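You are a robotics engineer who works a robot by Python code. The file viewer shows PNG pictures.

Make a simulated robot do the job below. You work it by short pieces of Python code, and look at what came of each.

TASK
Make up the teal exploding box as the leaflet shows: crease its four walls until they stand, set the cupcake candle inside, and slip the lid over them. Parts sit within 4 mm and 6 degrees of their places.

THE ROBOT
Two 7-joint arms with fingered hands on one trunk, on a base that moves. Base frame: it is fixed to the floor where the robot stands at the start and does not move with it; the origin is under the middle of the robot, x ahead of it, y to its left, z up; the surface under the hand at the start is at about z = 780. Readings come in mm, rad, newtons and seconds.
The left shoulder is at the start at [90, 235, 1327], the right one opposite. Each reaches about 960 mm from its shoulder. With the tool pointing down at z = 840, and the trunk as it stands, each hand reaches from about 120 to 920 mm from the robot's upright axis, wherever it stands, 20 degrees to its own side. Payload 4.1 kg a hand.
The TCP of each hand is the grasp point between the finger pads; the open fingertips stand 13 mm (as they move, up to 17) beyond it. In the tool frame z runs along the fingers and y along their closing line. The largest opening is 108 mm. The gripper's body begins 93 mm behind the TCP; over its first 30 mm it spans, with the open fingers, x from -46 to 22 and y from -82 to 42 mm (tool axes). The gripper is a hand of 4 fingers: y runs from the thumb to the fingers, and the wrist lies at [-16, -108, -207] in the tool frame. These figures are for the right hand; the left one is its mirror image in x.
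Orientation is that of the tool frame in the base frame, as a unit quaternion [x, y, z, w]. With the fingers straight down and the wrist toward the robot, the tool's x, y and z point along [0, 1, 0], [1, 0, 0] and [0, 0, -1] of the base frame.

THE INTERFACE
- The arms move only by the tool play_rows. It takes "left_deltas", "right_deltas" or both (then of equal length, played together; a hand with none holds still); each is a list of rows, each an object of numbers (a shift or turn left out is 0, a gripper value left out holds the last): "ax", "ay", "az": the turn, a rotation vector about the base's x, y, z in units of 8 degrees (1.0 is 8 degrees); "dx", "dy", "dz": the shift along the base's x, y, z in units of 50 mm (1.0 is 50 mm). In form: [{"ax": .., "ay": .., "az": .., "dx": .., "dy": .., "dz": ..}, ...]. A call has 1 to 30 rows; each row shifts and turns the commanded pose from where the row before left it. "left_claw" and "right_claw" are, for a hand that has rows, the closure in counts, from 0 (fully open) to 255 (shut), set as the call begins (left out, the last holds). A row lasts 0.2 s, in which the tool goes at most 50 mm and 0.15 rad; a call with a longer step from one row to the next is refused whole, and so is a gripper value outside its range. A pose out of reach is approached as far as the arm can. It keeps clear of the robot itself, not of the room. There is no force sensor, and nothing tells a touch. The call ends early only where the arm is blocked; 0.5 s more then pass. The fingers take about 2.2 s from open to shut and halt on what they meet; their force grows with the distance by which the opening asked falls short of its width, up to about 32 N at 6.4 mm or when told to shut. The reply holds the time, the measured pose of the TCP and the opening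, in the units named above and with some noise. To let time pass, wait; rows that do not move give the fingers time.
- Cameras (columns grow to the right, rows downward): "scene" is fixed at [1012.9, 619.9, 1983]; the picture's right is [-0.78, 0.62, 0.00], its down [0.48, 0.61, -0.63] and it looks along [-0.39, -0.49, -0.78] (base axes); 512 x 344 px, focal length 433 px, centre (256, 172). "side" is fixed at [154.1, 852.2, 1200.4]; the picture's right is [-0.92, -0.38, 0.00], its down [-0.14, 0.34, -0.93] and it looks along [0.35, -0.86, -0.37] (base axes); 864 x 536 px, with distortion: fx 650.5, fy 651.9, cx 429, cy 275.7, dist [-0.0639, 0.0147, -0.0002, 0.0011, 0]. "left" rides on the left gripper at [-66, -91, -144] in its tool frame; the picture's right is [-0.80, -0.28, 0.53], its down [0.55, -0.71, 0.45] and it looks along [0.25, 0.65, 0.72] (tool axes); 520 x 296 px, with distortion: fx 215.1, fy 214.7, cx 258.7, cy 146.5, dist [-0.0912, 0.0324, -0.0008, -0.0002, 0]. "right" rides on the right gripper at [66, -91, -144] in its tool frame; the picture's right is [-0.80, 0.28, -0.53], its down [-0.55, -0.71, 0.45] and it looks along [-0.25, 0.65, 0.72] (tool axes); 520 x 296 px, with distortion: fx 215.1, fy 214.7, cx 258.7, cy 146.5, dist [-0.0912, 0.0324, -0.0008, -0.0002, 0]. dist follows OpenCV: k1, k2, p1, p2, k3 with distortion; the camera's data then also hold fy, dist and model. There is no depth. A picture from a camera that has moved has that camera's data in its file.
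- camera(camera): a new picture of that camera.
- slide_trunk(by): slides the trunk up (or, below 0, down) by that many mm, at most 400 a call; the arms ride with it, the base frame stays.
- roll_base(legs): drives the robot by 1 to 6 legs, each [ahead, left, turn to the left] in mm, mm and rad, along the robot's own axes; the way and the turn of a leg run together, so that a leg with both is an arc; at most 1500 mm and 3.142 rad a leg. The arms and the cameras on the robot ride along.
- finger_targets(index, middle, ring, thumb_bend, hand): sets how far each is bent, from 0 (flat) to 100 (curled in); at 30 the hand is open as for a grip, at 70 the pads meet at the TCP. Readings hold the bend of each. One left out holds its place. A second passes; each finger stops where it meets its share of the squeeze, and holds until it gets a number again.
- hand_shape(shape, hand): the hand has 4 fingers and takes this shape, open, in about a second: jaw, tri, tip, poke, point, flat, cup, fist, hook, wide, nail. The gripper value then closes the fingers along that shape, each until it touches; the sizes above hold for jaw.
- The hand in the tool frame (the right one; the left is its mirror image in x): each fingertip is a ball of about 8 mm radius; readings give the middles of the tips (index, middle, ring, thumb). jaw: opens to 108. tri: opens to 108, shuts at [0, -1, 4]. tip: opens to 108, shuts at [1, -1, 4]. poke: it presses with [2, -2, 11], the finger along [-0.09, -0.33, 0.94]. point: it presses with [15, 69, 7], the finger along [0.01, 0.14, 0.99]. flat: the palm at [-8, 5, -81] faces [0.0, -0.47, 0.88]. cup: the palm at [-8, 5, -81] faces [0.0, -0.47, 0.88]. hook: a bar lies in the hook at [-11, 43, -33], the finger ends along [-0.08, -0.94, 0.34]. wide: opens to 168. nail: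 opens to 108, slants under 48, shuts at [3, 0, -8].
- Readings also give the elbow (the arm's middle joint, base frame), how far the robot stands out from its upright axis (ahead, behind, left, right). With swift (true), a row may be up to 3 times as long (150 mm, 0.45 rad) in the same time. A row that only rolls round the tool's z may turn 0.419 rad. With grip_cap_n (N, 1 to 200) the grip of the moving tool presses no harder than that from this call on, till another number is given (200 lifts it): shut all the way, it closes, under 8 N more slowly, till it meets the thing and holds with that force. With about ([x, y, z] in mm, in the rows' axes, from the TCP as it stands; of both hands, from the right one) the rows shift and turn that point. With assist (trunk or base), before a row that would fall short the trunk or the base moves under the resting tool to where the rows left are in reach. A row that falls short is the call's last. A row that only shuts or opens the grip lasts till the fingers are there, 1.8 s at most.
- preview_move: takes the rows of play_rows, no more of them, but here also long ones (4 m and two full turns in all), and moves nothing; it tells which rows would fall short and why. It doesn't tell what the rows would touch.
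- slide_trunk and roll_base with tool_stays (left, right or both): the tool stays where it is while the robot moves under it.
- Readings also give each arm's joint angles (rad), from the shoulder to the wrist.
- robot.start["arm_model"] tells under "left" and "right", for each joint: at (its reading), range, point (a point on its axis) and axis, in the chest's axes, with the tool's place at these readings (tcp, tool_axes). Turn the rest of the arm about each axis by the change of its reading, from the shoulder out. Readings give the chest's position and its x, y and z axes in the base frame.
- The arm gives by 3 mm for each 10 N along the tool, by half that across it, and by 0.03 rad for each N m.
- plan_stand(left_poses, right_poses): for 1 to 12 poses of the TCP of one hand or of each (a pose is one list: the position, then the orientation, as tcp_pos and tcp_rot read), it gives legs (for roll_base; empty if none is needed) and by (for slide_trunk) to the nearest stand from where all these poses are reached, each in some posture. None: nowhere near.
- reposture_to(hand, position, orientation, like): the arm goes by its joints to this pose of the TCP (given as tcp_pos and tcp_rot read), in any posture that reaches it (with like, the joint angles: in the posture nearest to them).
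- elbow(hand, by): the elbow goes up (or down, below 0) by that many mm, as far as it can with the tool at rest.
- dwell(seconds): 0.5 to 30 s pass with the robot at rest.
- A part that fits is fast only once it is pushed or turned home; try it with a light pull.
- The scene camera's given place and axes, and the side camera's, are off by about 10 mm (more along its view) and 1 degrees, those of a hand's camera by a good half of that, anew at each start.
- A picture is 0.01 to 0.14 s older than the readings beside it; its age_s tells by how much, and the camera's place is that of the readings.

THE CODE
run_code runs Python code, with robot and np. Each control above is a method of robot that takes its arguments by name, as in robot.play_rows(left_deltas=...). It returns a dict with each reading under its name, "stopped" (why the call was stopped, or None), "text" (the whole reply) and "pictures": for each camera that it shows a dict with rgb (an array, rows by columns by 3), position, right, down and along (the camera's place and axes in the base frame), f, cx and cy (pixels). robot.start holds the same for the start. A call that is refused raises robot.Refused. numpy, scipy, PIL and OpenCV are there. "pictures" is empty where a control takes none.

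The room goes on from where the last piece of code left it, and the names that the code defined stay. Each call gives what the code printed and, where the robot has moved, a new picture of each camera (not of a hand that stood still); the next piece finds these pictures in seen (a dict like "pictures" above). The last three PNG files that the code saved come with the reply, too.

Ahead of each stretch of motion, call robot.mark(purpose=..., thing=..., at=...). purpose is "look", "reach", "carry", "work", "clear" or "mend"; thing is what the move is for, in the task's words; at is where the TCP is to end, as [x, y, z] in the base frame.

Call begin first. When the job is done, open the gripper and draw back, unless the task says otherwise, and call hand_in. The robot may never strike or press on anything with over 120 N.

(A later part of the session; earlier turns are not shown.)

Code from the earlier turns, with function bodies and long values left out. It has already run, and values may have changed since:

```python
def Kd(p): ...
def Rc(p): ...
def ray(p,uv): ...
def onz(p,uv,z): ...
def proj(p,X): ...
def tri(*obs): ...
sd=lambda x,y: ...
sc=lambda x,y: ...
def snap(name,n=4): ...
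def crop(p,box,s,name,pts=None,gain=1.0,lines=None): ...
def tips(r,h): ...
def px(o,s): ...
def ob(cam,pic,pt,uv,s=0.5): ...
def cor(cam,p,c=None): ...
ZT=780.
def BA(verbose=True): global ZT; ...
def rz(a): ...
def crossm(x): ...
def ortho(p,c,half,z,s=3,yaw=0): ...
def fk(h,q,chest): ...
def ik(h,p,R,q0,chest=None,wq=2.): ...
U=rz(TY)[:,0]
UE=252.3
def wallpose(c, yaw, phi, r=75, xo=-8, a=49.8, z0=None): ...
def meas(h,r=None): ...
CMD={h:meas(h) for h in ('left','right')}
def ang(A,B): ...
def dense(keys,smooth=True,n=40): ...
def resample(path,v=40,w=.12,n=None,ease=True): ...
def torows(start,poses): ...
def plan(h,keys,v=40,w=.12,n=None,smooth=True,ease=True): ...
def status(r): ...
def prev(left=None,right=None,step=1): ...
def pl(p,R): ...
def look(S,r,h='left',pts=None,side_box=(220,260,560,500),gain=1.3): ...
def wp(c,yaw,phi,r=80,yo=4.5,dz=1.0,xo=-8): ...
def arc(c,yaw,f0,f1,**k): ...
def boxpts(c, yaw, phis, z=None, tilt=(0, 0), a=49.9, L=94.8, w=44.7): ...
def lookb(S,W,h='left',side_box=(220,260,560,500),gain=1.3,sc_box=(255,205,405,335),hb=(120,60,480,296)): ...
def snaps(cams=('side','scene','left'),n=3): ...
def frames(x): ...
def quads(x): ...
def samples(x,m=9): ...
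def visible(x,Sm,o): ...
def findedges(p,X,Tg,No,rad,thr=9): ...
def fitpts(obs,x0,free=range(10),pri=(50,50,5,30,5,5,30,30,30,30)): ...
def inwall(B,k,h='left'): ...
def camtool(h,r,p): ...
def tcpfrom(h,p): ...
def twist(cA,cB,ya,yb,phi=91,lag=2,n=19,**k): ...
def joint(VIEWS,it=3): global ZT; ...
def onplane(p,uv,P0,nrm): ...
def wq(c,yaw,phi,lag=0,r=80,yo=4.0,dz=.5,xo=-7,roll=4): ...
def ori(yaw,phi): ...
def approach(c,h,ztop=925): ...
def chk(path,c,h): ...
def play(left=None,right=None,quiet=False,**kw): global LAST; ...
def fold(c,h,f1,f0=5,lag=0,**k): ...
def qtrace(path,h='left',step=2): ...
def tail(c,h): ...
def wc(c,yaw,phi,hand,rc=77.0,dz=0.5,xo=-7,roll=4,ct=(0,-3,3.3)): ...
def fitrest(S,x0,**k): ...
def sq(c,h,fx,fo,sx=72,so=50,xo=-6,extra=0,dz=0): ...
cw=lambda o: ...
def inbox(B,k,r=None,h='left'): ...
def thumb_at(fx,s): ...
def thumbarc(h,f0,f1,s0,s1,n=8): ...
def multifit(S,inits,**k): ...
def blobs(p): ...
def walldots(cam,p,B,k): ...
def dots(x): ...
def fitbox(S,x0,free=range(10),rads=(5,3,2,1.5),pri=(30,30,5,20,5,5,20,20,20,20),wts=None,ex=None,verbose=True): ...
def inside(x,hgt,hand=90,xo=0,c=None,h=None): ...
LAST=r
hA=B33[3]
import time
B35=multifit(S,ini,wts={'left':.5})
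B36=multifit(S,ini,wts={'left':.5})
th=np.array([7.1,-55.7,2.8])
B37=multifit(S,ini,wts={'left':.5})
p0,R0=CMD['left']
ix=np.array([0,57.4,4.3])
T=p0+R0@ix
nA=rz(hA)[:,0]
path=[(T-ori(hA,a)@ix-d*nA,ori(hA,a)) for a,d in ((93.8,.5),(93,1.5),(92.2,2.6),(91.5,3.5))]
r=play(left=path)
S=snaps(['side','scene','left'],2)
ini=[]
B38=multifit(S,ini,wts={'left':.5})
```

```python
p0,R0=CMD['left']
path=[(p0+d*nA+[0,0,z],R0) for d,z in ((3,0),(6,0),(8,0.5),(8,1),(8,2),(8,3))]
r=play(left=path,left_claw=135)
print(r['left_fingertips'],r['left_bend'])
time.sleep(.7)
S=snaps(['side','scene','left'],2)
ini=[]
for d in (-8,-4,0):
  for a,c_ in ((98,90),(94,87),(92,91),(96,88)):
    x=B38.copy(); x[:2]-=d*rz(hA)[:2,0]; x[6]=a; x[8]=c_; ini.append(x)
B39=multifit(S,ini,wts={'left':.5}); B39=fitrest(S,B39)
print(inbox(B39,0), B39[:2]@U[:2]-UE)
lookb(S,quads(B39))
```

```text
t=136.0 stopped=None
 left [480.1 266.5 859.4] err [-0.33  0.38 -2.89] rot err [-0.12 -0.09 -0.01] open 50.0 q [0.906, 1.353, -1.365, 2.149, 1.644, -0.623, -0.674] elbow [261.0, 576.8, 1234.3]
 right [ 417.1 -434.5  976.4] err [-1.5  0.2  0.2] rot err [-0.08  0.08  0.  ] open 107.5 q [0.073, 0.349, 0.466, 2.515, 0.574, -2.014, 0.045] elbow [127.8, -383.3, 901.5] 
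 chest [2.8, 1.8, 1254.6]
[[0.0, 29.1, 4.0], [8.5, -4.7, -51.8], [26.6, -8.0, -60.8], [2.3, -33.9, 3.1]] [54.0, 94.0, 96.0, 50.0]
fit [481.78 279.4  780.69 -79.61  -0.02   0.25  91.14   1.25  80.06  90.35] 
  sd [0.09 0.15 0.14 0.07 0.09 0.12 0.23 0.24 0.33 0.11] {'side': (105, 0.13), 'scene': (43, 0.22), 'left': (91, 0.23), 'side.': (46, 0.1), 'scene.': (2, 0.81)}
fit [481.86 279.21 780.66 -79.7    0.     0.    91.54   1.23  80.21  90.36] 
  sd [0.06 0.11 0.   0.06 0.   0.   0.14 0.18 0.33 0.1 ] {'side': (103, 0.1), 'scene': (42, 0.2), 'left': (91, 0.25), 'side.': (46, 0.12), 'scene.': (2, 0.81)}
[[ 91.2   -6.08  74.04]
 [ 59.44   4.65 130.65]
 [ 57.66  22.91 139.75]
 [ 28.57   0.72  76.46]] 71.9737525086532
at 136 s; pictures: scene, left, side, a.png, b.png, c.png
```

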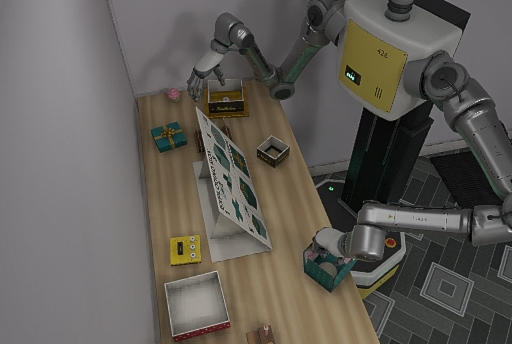

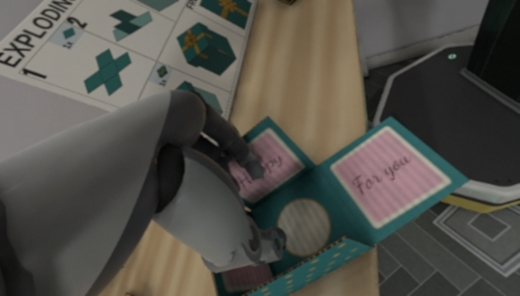

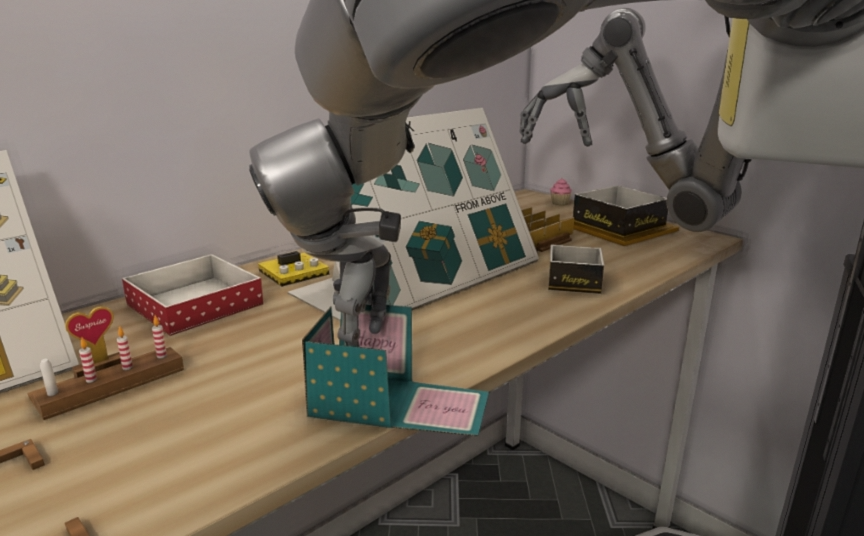

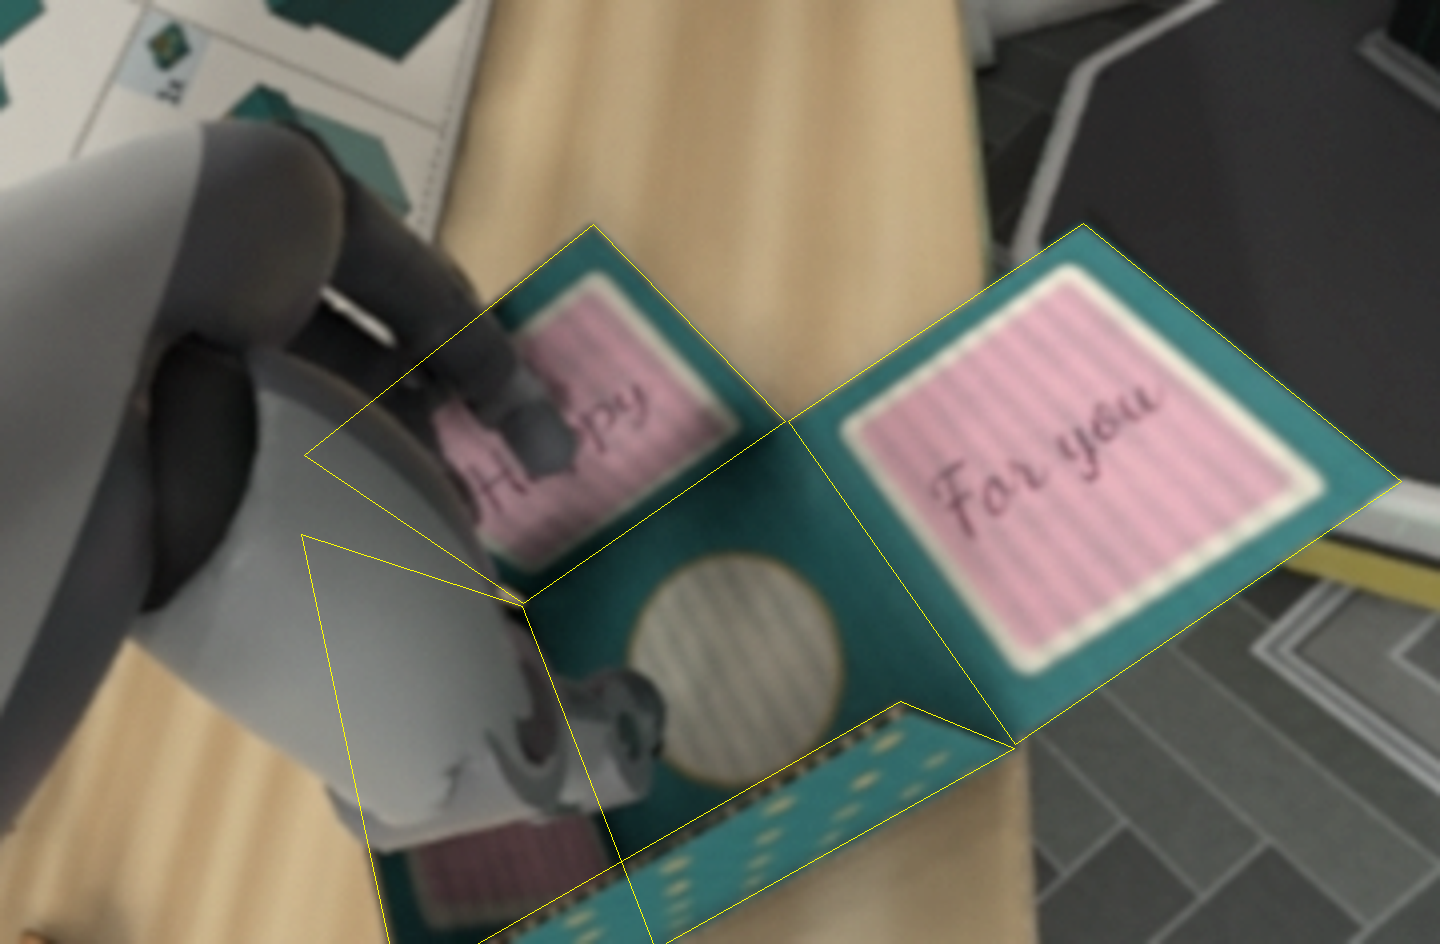

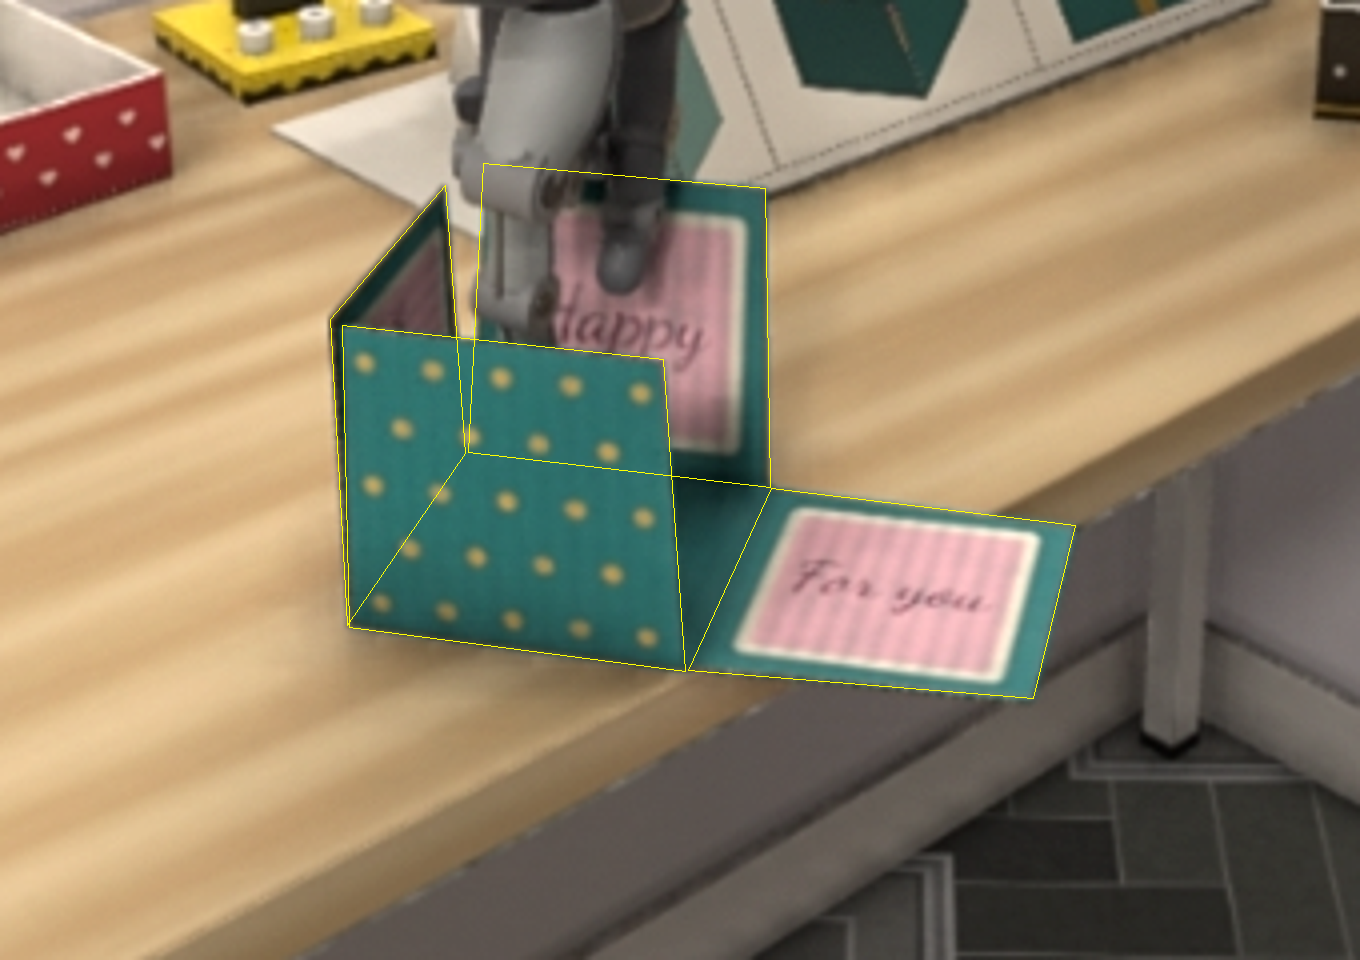

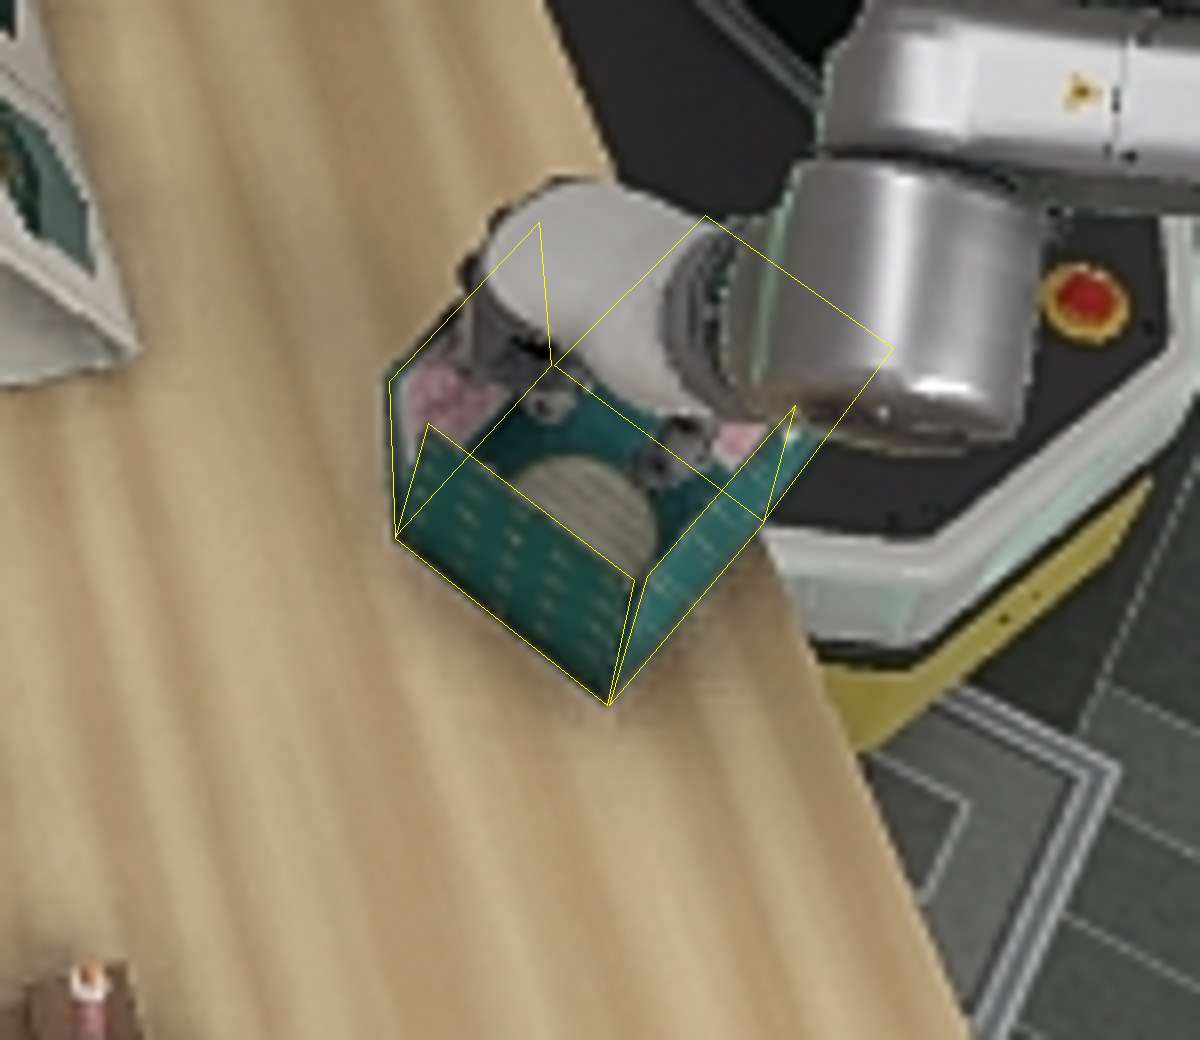

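```python
cG=B39[:2].copy(); hA=B39[3]
robot.mark(purpose='clear',thing='teal box',at=inside(62,116,90)[0].tolist())
path=plan('left',[inside(58,95,91),inside(62,116,90)],n=5)
r=play(left=path)
print(r['left_fingertips'],r['left_bend'])
time.sleep(.5)
S=snaps(['side','scene','left'],2)
ini=[]
for a,c_ in ((91.5,80),(91.5,84),(91.5,88)):
    x=B39.copy(); x[6]=a; x[8]=c_; ini.append(x)
B40=multifit(S,ini,wts={'left':.5}); B40=fitrest(S,B40)
print(inbox(B40,0), B40[:2]@U[:2]-UE)
lookb(S,quads(B40))
```

```text
t=137.5 stopped=None
 left [484.9 268.  895.3] err [ 0.91  0.5  -1.36] rot err [-0.11 -0.01  0.25] open 51.3 q [0.925, 1.414, -1.325, 2.196, 1.672, -0.616, -0.595] elbow [248.2, 585.7, 1255.2]
 right [ 417.2 -434.4  976.4] err [-1.4  0.3  0.2] rot err [-0.08  0.08  0.  ] open 107.5 q [0.073, 0.349, 0.466, 2.515, 0.574, -2.014, 0.045] elbow [127.8, -383.3, 901.5] 
 chest [2.7, 1.9, 1254.6]
[[0.6, 32.9, 4.2], [9.2, -3.9, -51.1], [27.0, -7.9, -60.2], [2.3, -33.9, 3.1]] [51.0, 93.0, 95.0, 50.0]
fit [481.58 279.98 781.   -79.66   0.03   0.23  91.32   1.32  80.47  90.39] 
  sd [0.1  0.17 0.14 0.08 0.09 0.12 0.27 0.24 0.26 0.11] {'side': (118, 0.14), 'scene': (48, 0.29), 'left': (120, 0.57), 'side.': (46, 0.17), 'scene.': (2, 1.14)}
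fit [481.77 279.62 780.66 -79.77   0.     0.    91.94   1.46  80.44  90.35] 
  sd [0.07 0.13 0.   0.07 0.   0.   0.15 0.2  0.25 0.1 ] {'side': (119, 0.14), 'scene': (48, 0.18), 'left': (121, 0.72), 'side.': (46, 0.23), 'scene.': (2, 1.01)}
[[ 94.99   1.8  110.5 ]
 [ 58.03  10.2  165.73]
 [ 53.91  27.98 174.82]
 [ 28.18   3.12 111.47]] 71.7218390535325
at 137 s; pictures: scene, left, side, a.png, b.png, c.png
```

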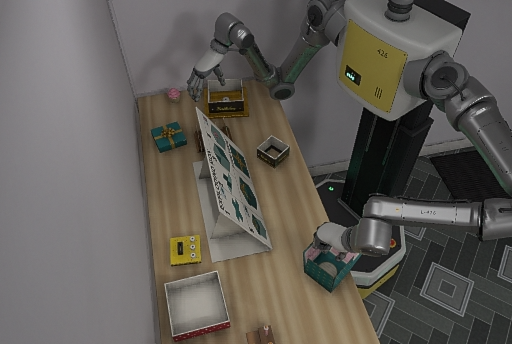

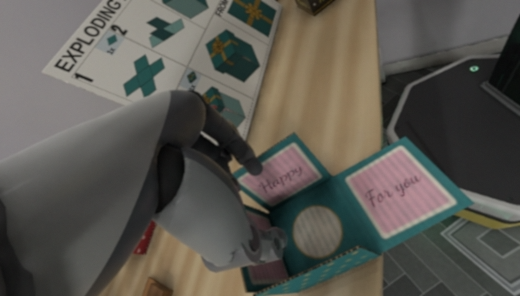

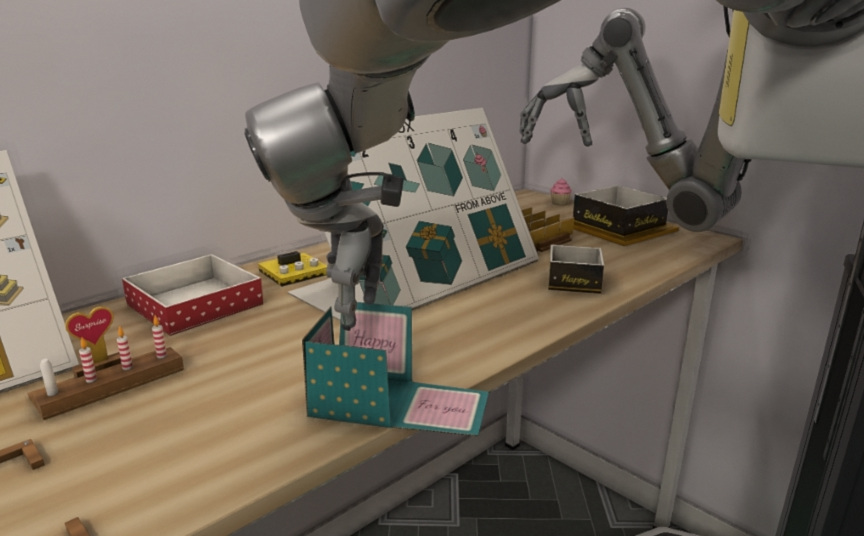

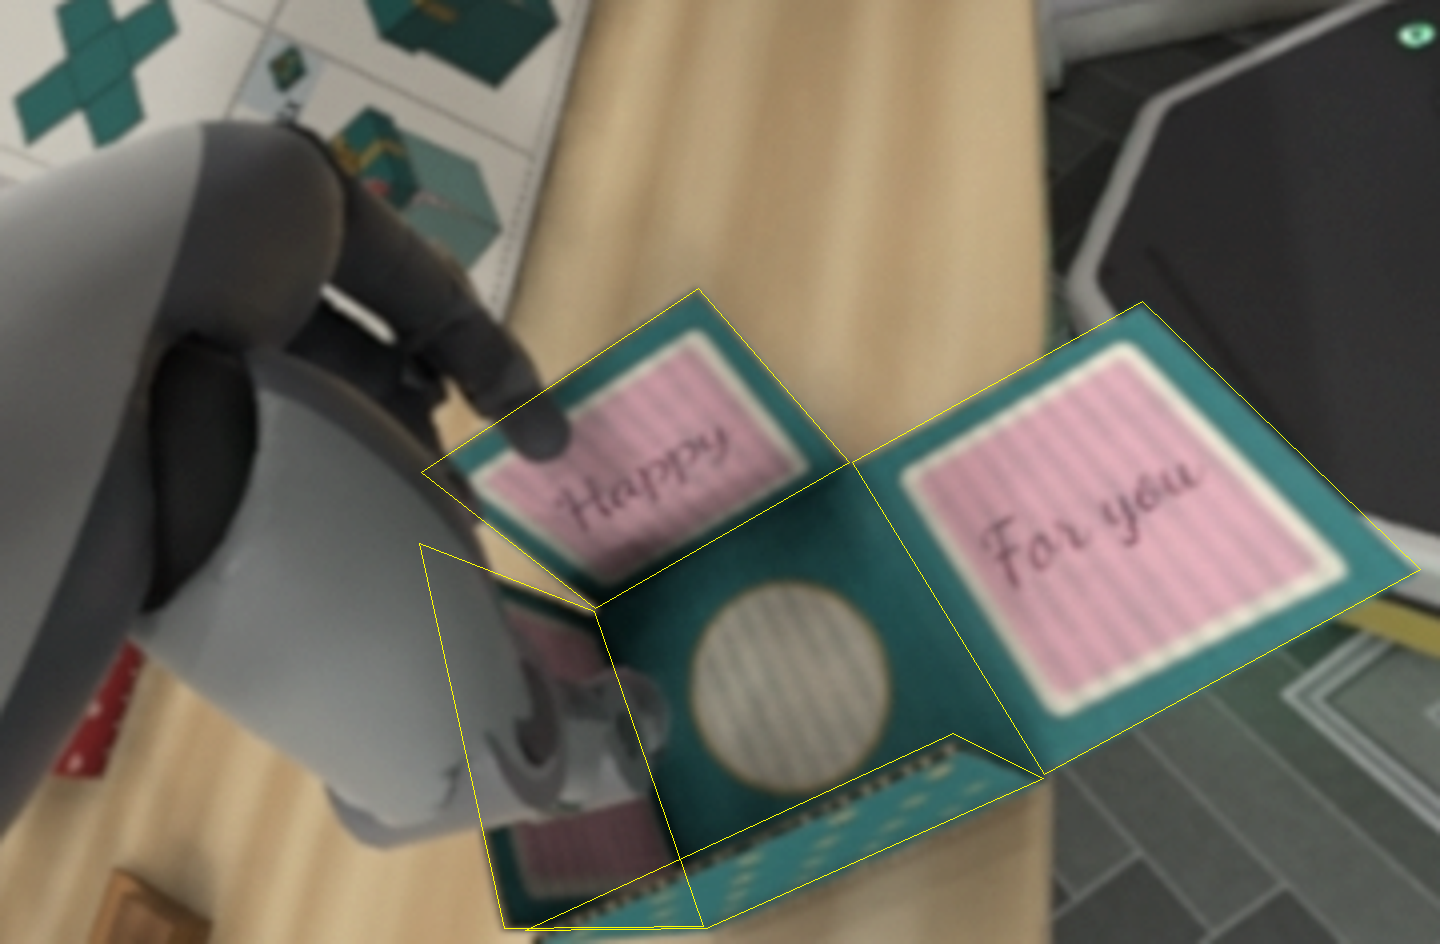

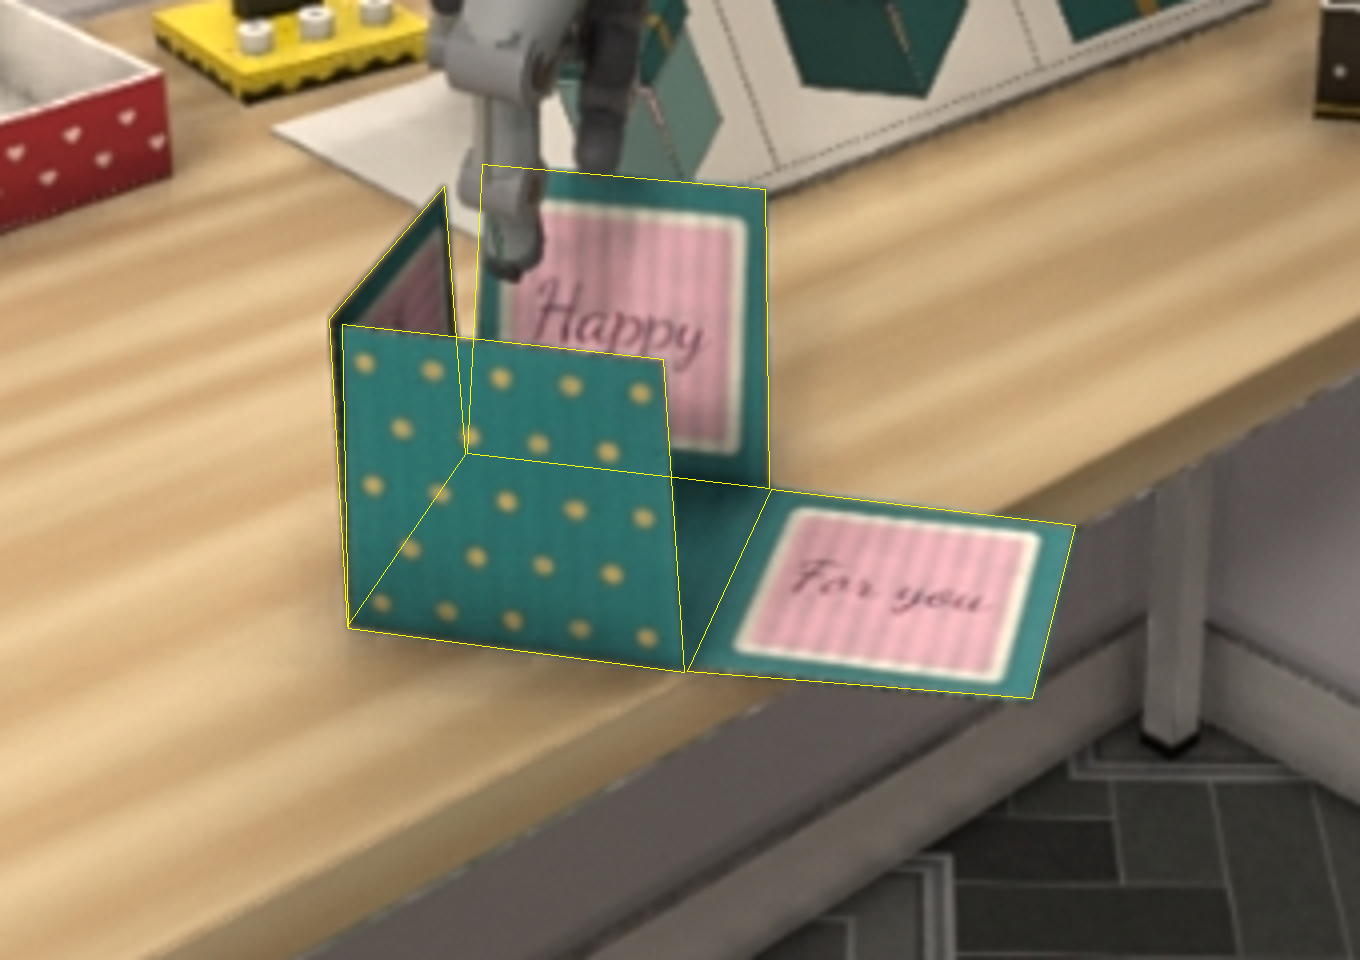

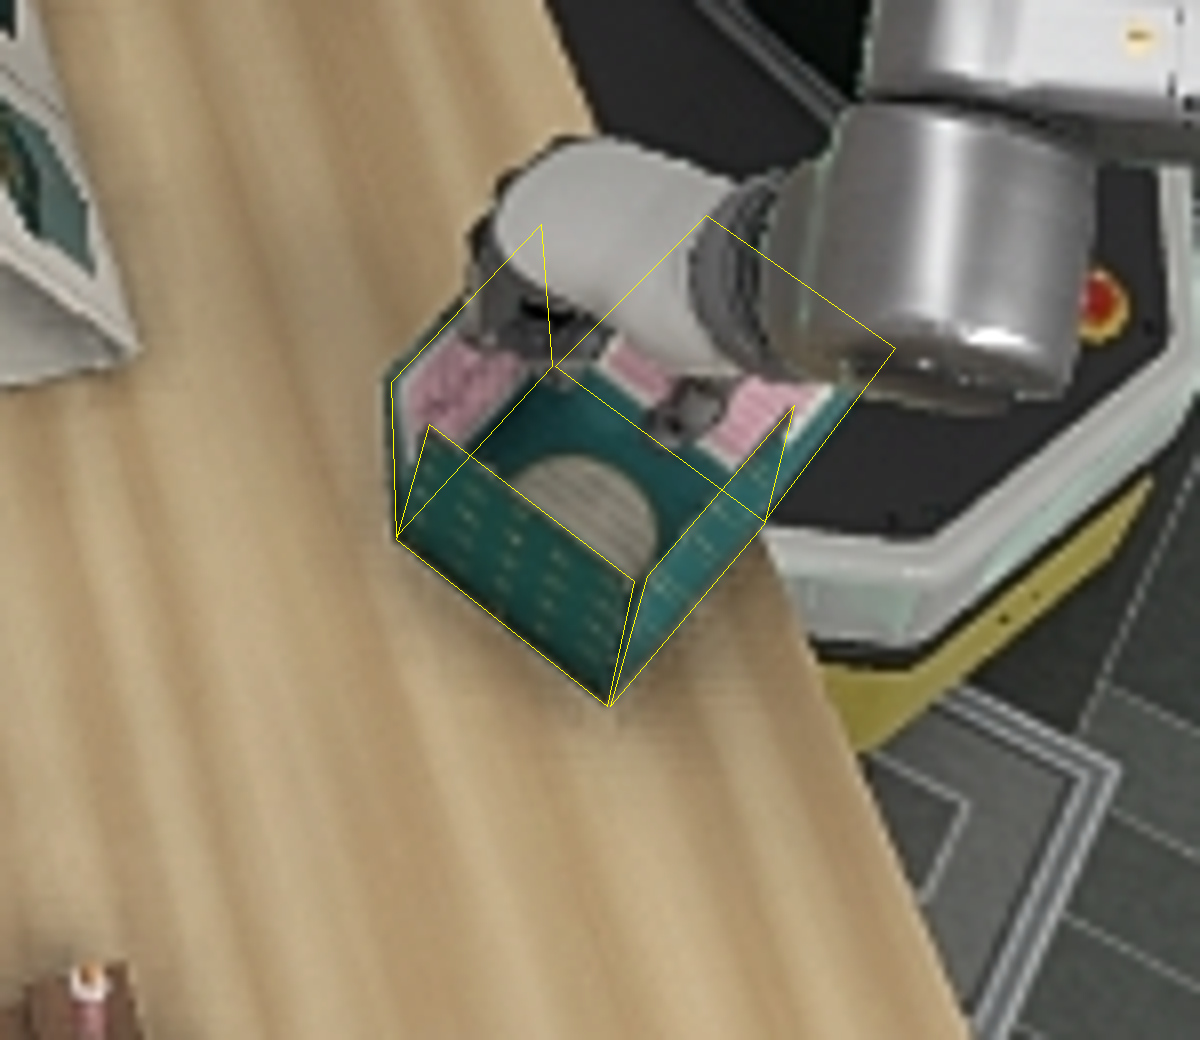

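```python
cG=B40[:2].copy(); hA=B40[3]
def far(c,h,phi,rc=84,hand=None,xo=0,ct=(0.3,-0.6,3.6),dz=0):
    # pinch on the wall opposite to the wrist (thumb inside); h: hand heading
    hand=180-phi if hand is None else hand
    n=rz(h)[:,0]; R=ori(h,hand); a=np.radians(phi)
    P=np.r_[c,ZT+.5+dz]+50.1*n+rc*(np.cos(a)*n+np.sin(a)*np.array([0,0,1.]))+xo*R[:,0]
    return P-R@np.array(ct),R
path=plan('left',[far(cG,hA,86,114,hand=95),far(cG,hA,81,104,hand=98),far(cG,hA,80,85.5,hand=99)],v=16)
print(len(path)); 
for p,R in path:
    t=p+np.array(LAST['left_fingertips'])@R.T; print([(round((x[:2]-cG)@rz(hA)[:2,0]+50.1),round(x[2]-ZT)) for x in t[[0,3]]],end=' ')
prev(left=path); print(qtrace(path))
```

```text
7
[(103, 112), (36, 114)] [(117, 112), (50, 115)] [(131, 112), (64, 116)] [(144, 109), (78, 117)] [(150, 96), (84, 107)] [(149, 84), (83, 96)] [(148, 79), (82, 90)] every row is in reach
left fingertips at the last pose, as now bent (base frame): [[499.0, 183.0, 859.0], [503.0, 212.0, 919.0], [520.0, 218.0, 929.0], [490.0, 248.0, 870.0]]
[[ 0.95  1.35 -1.34  2.21  1.56 -0.65 -0.46  0.13]
 [ 0.99  1.27 -1.35  2.22  1.41 -0.74 -0.28  0.15]
 [ 0.98  1.21 -1.38  2.19  1.32 -0.78 -0.22  0.07]]
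at 137 s; pictures: scene, side
```

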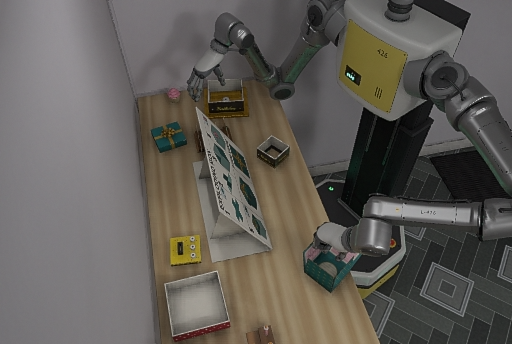

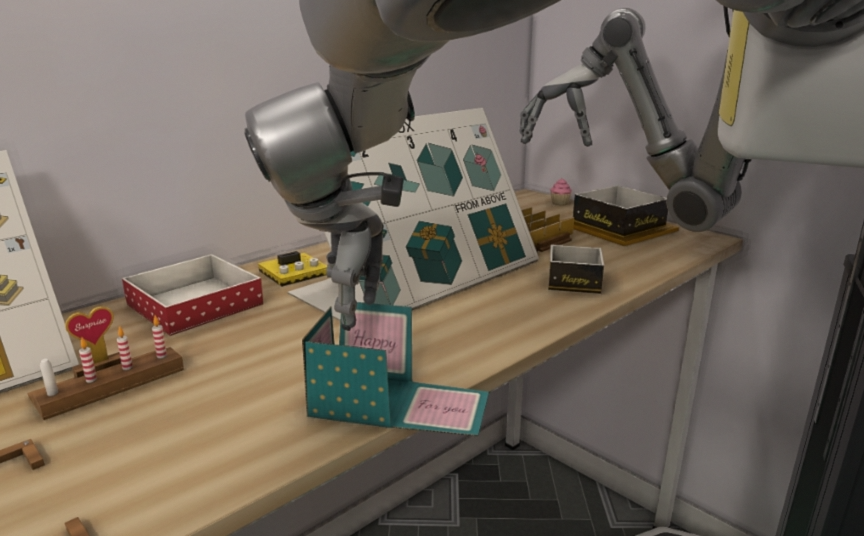

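```python
robot.mark(purpose='reach',thing='right wall of the teal box',at=path[-1][0].tolist())
r=play(left=path,quiet=True)
r=play(left=[CMD['left']],left_claw=255,grip_cap_n=10)
print(r['left_fingertips'],r['left_bend'])
S=snaps(['side','scene','left'],1)
B41=fitbox(S,B40,wts={'left':.5})
print(inbox(B41,0))
lookb(S,quads(B41))
```

```text
t=142.2 stopped=None
 left [494.4 214.1 867.7] err [ 1.18 -0.41 -0.62] rot err [-0.36 -0.05  0.24] open 0.0 q [0.963, 1.218, -1.388, 2.196, 1.3, -0.761, -0.213] elbow [302.0, 549.1, 1212.0]
 right [ 417.1 -434.7  976.3] err [-1.5  0.   0.1] rot err [-0.08  0.08  0.  ] open 107.5 q [0.073, 0.349, 0.466, 2.515, 0.574, -2.014, 0.045] elbow [126.2, -383.4, 901.4] 
 chest [2.8, 1.5, 1254.6]
[[-2.5, 3.9, 4.2], [9.2, -3.9, -51.1], [27.0, -7.9, -60.2], [-1.2, -10.2, 4.2]] [70.0, 93.0, 95.0, 69.0]
fit [482.11 278.9  780.82 -79.81   0.08   0.06  91.33   1.15  82.68  90.33] 
  sd [0.09 0.12 0.13 0.07 0.09 0.11 0.26 0.23 0.24 0.12] {'side': (124, 0.2), 'scene': (65, 0.14), 'left': (94, 0.48), 'side.': (46, 0.13)}
[[119.2   -1.73  82.21]
 [119.69  10.07 138.04]
 [117.    27.87 147.6 ]
 [105.26  -0.5   84.31]]
at 142 s; pictures: scene, left, side, a.png, b.png, c.png
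```

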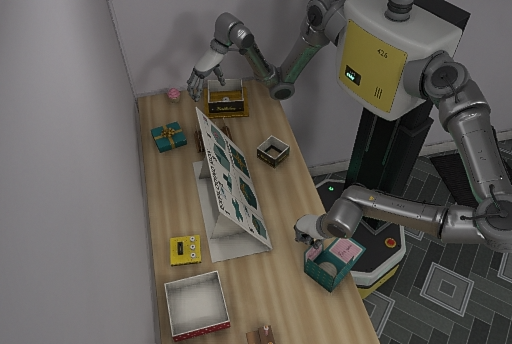

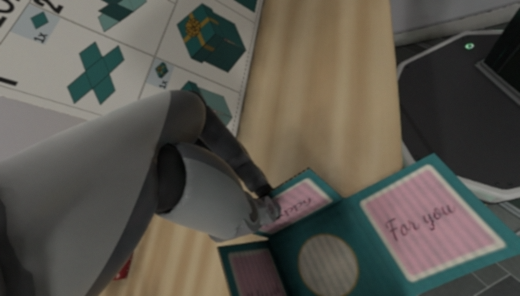

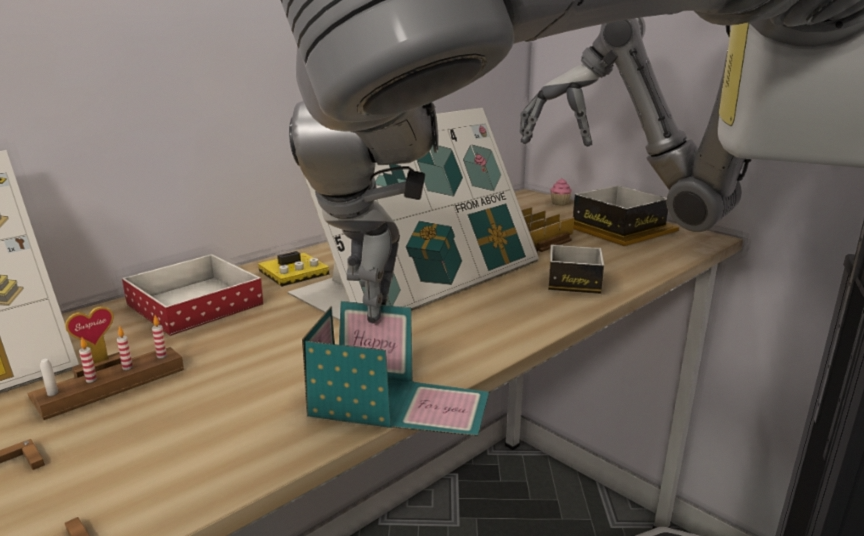

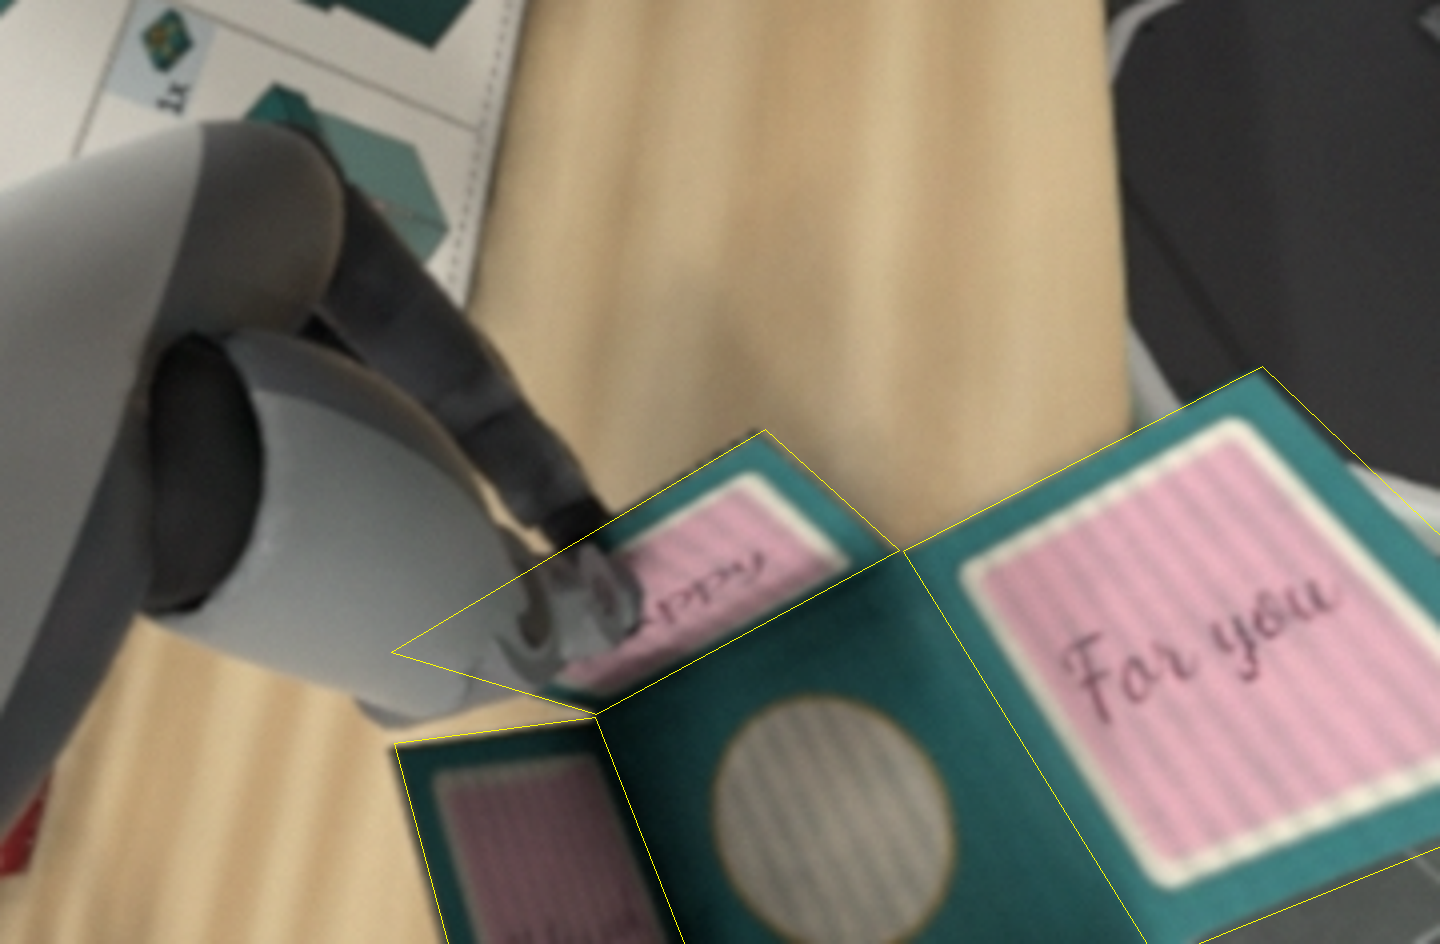

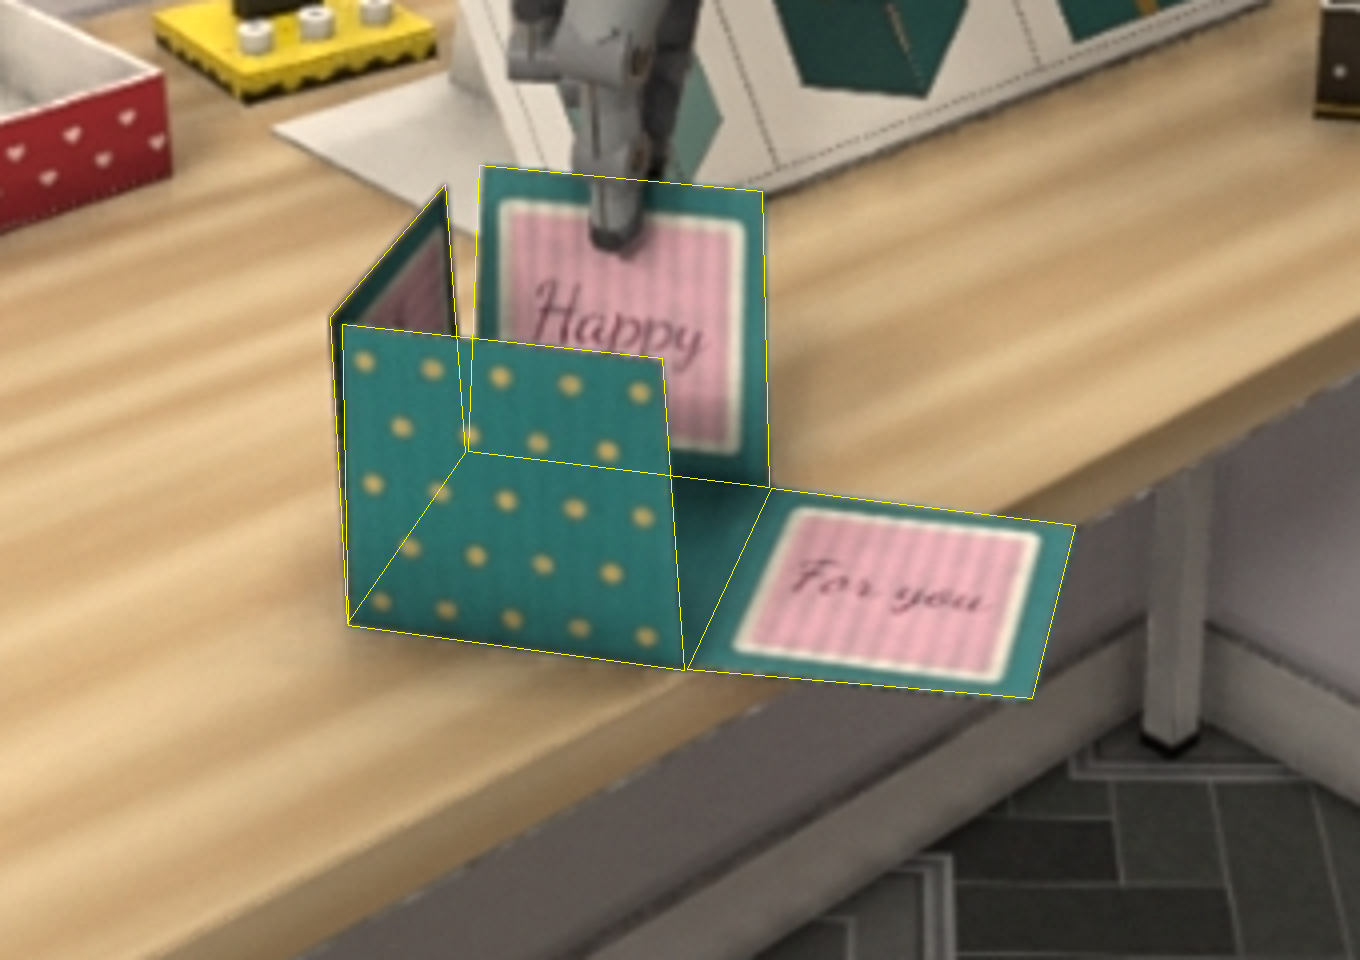

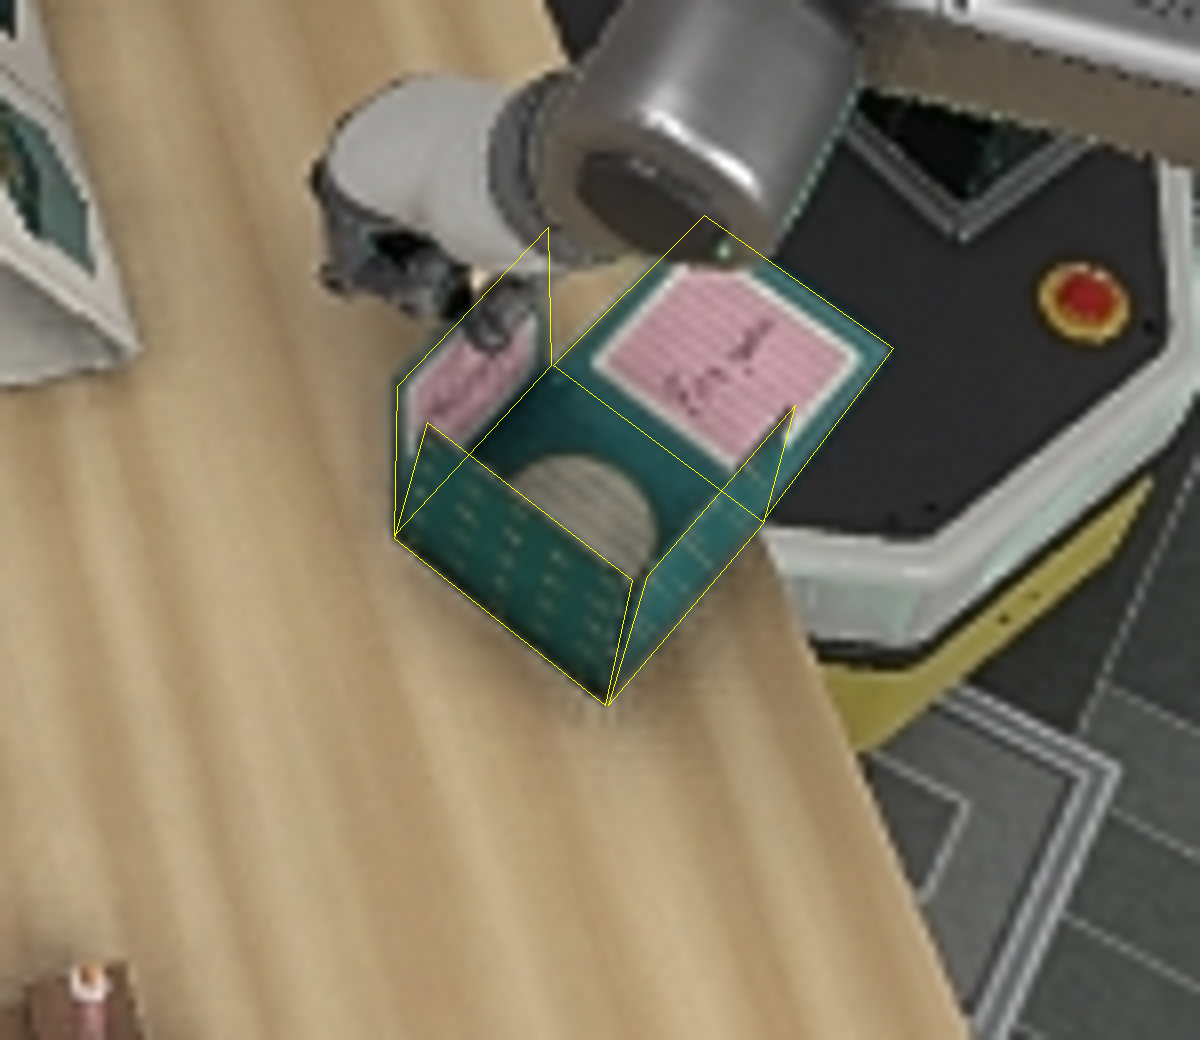

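```python
path=[far(cG,hA,f,rc,hand=179-f) for f,rc in ((81.5,85),(84.5,84.5),(88,84.3),(91,84.3),(92,84.3))]
robot.mark(purpose='work',thing='right wall of the teal box',at=path[-1][0].tolist())
r=play(left=path,quiet=True)
S=snaps(['side','scene','left'],1)
x=B41.copy(); x[8]=94
B42=fitbox(S,x,wts={'left':.5})
if abs(B42[8]-94.5)<2.5:
    robot.mark(purpose='clear',thing='right wall of the teal box',at=far(cG,hA,92,114,hand=90)[0].tolist())
    path=[CMD['left']]*2+plan('left',[far(cG,hA,92,114,hand=90)],n=4)
    r=play(left=path,left_claw=150)
    time.sleep(.3)
    S=snaps(['side','scene','left'],2)
    x=B42.copy(); x[8]=91.5
    B42=fitrest(S,x)
lookb(S,quads(B42))
```

```text
fit [488.27 270.53 768.57 -79.3   -2.11   1.52  91.41  -5.93  92.53  96.65] 
  sd [0.66 0.52 0.43 0.35 0.58 0.63 0.8  1.36 0.56 0.47] {'side': (16, 0.31), 'scene': (19, 0.59), 'left': (4, 0.55), 'side.': (4, 0.52), 'scene.': (2, 0.55)}
t=146.7 stopped=None
 left [489.4 233.8 897.4] err [-0.38  0.21 -0.79] rot err [-0.24  0.09  0.21] open 44.6 q [0.967, 1.353, -1.365, 2.217, 1.555, -0.602, -0.45] elbow [270.0, 572.4, 1245.4]
 right [ 417.1 -434.5  976.4] err [-1.5  0.2  0.2] rot err [-0.08  0.08  0.  ] open 107.5 q [0.072, 0.349, 0.464, 2.515, 0.574, -2.012, 0.045] elbow [126.2, -383.4, 901.4] 
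 chest [2.7, 1.7, 1255.0]
fit [491.36 270.46 780.66 -80.51   0.     0.    94.16   1.87  92.39  97.65] 
  sd [0.35 0.41 0.   0.26 0.   0.   1.66 0.63 0.83 0.38] {'side': (16, 0.33), 'scene': (21, 0.57), 'left': (6, 0.48), 'scene.': (2, 1.39)}
at 147 s; pictures: scene, left, side, a.png, b.png, c.png
```

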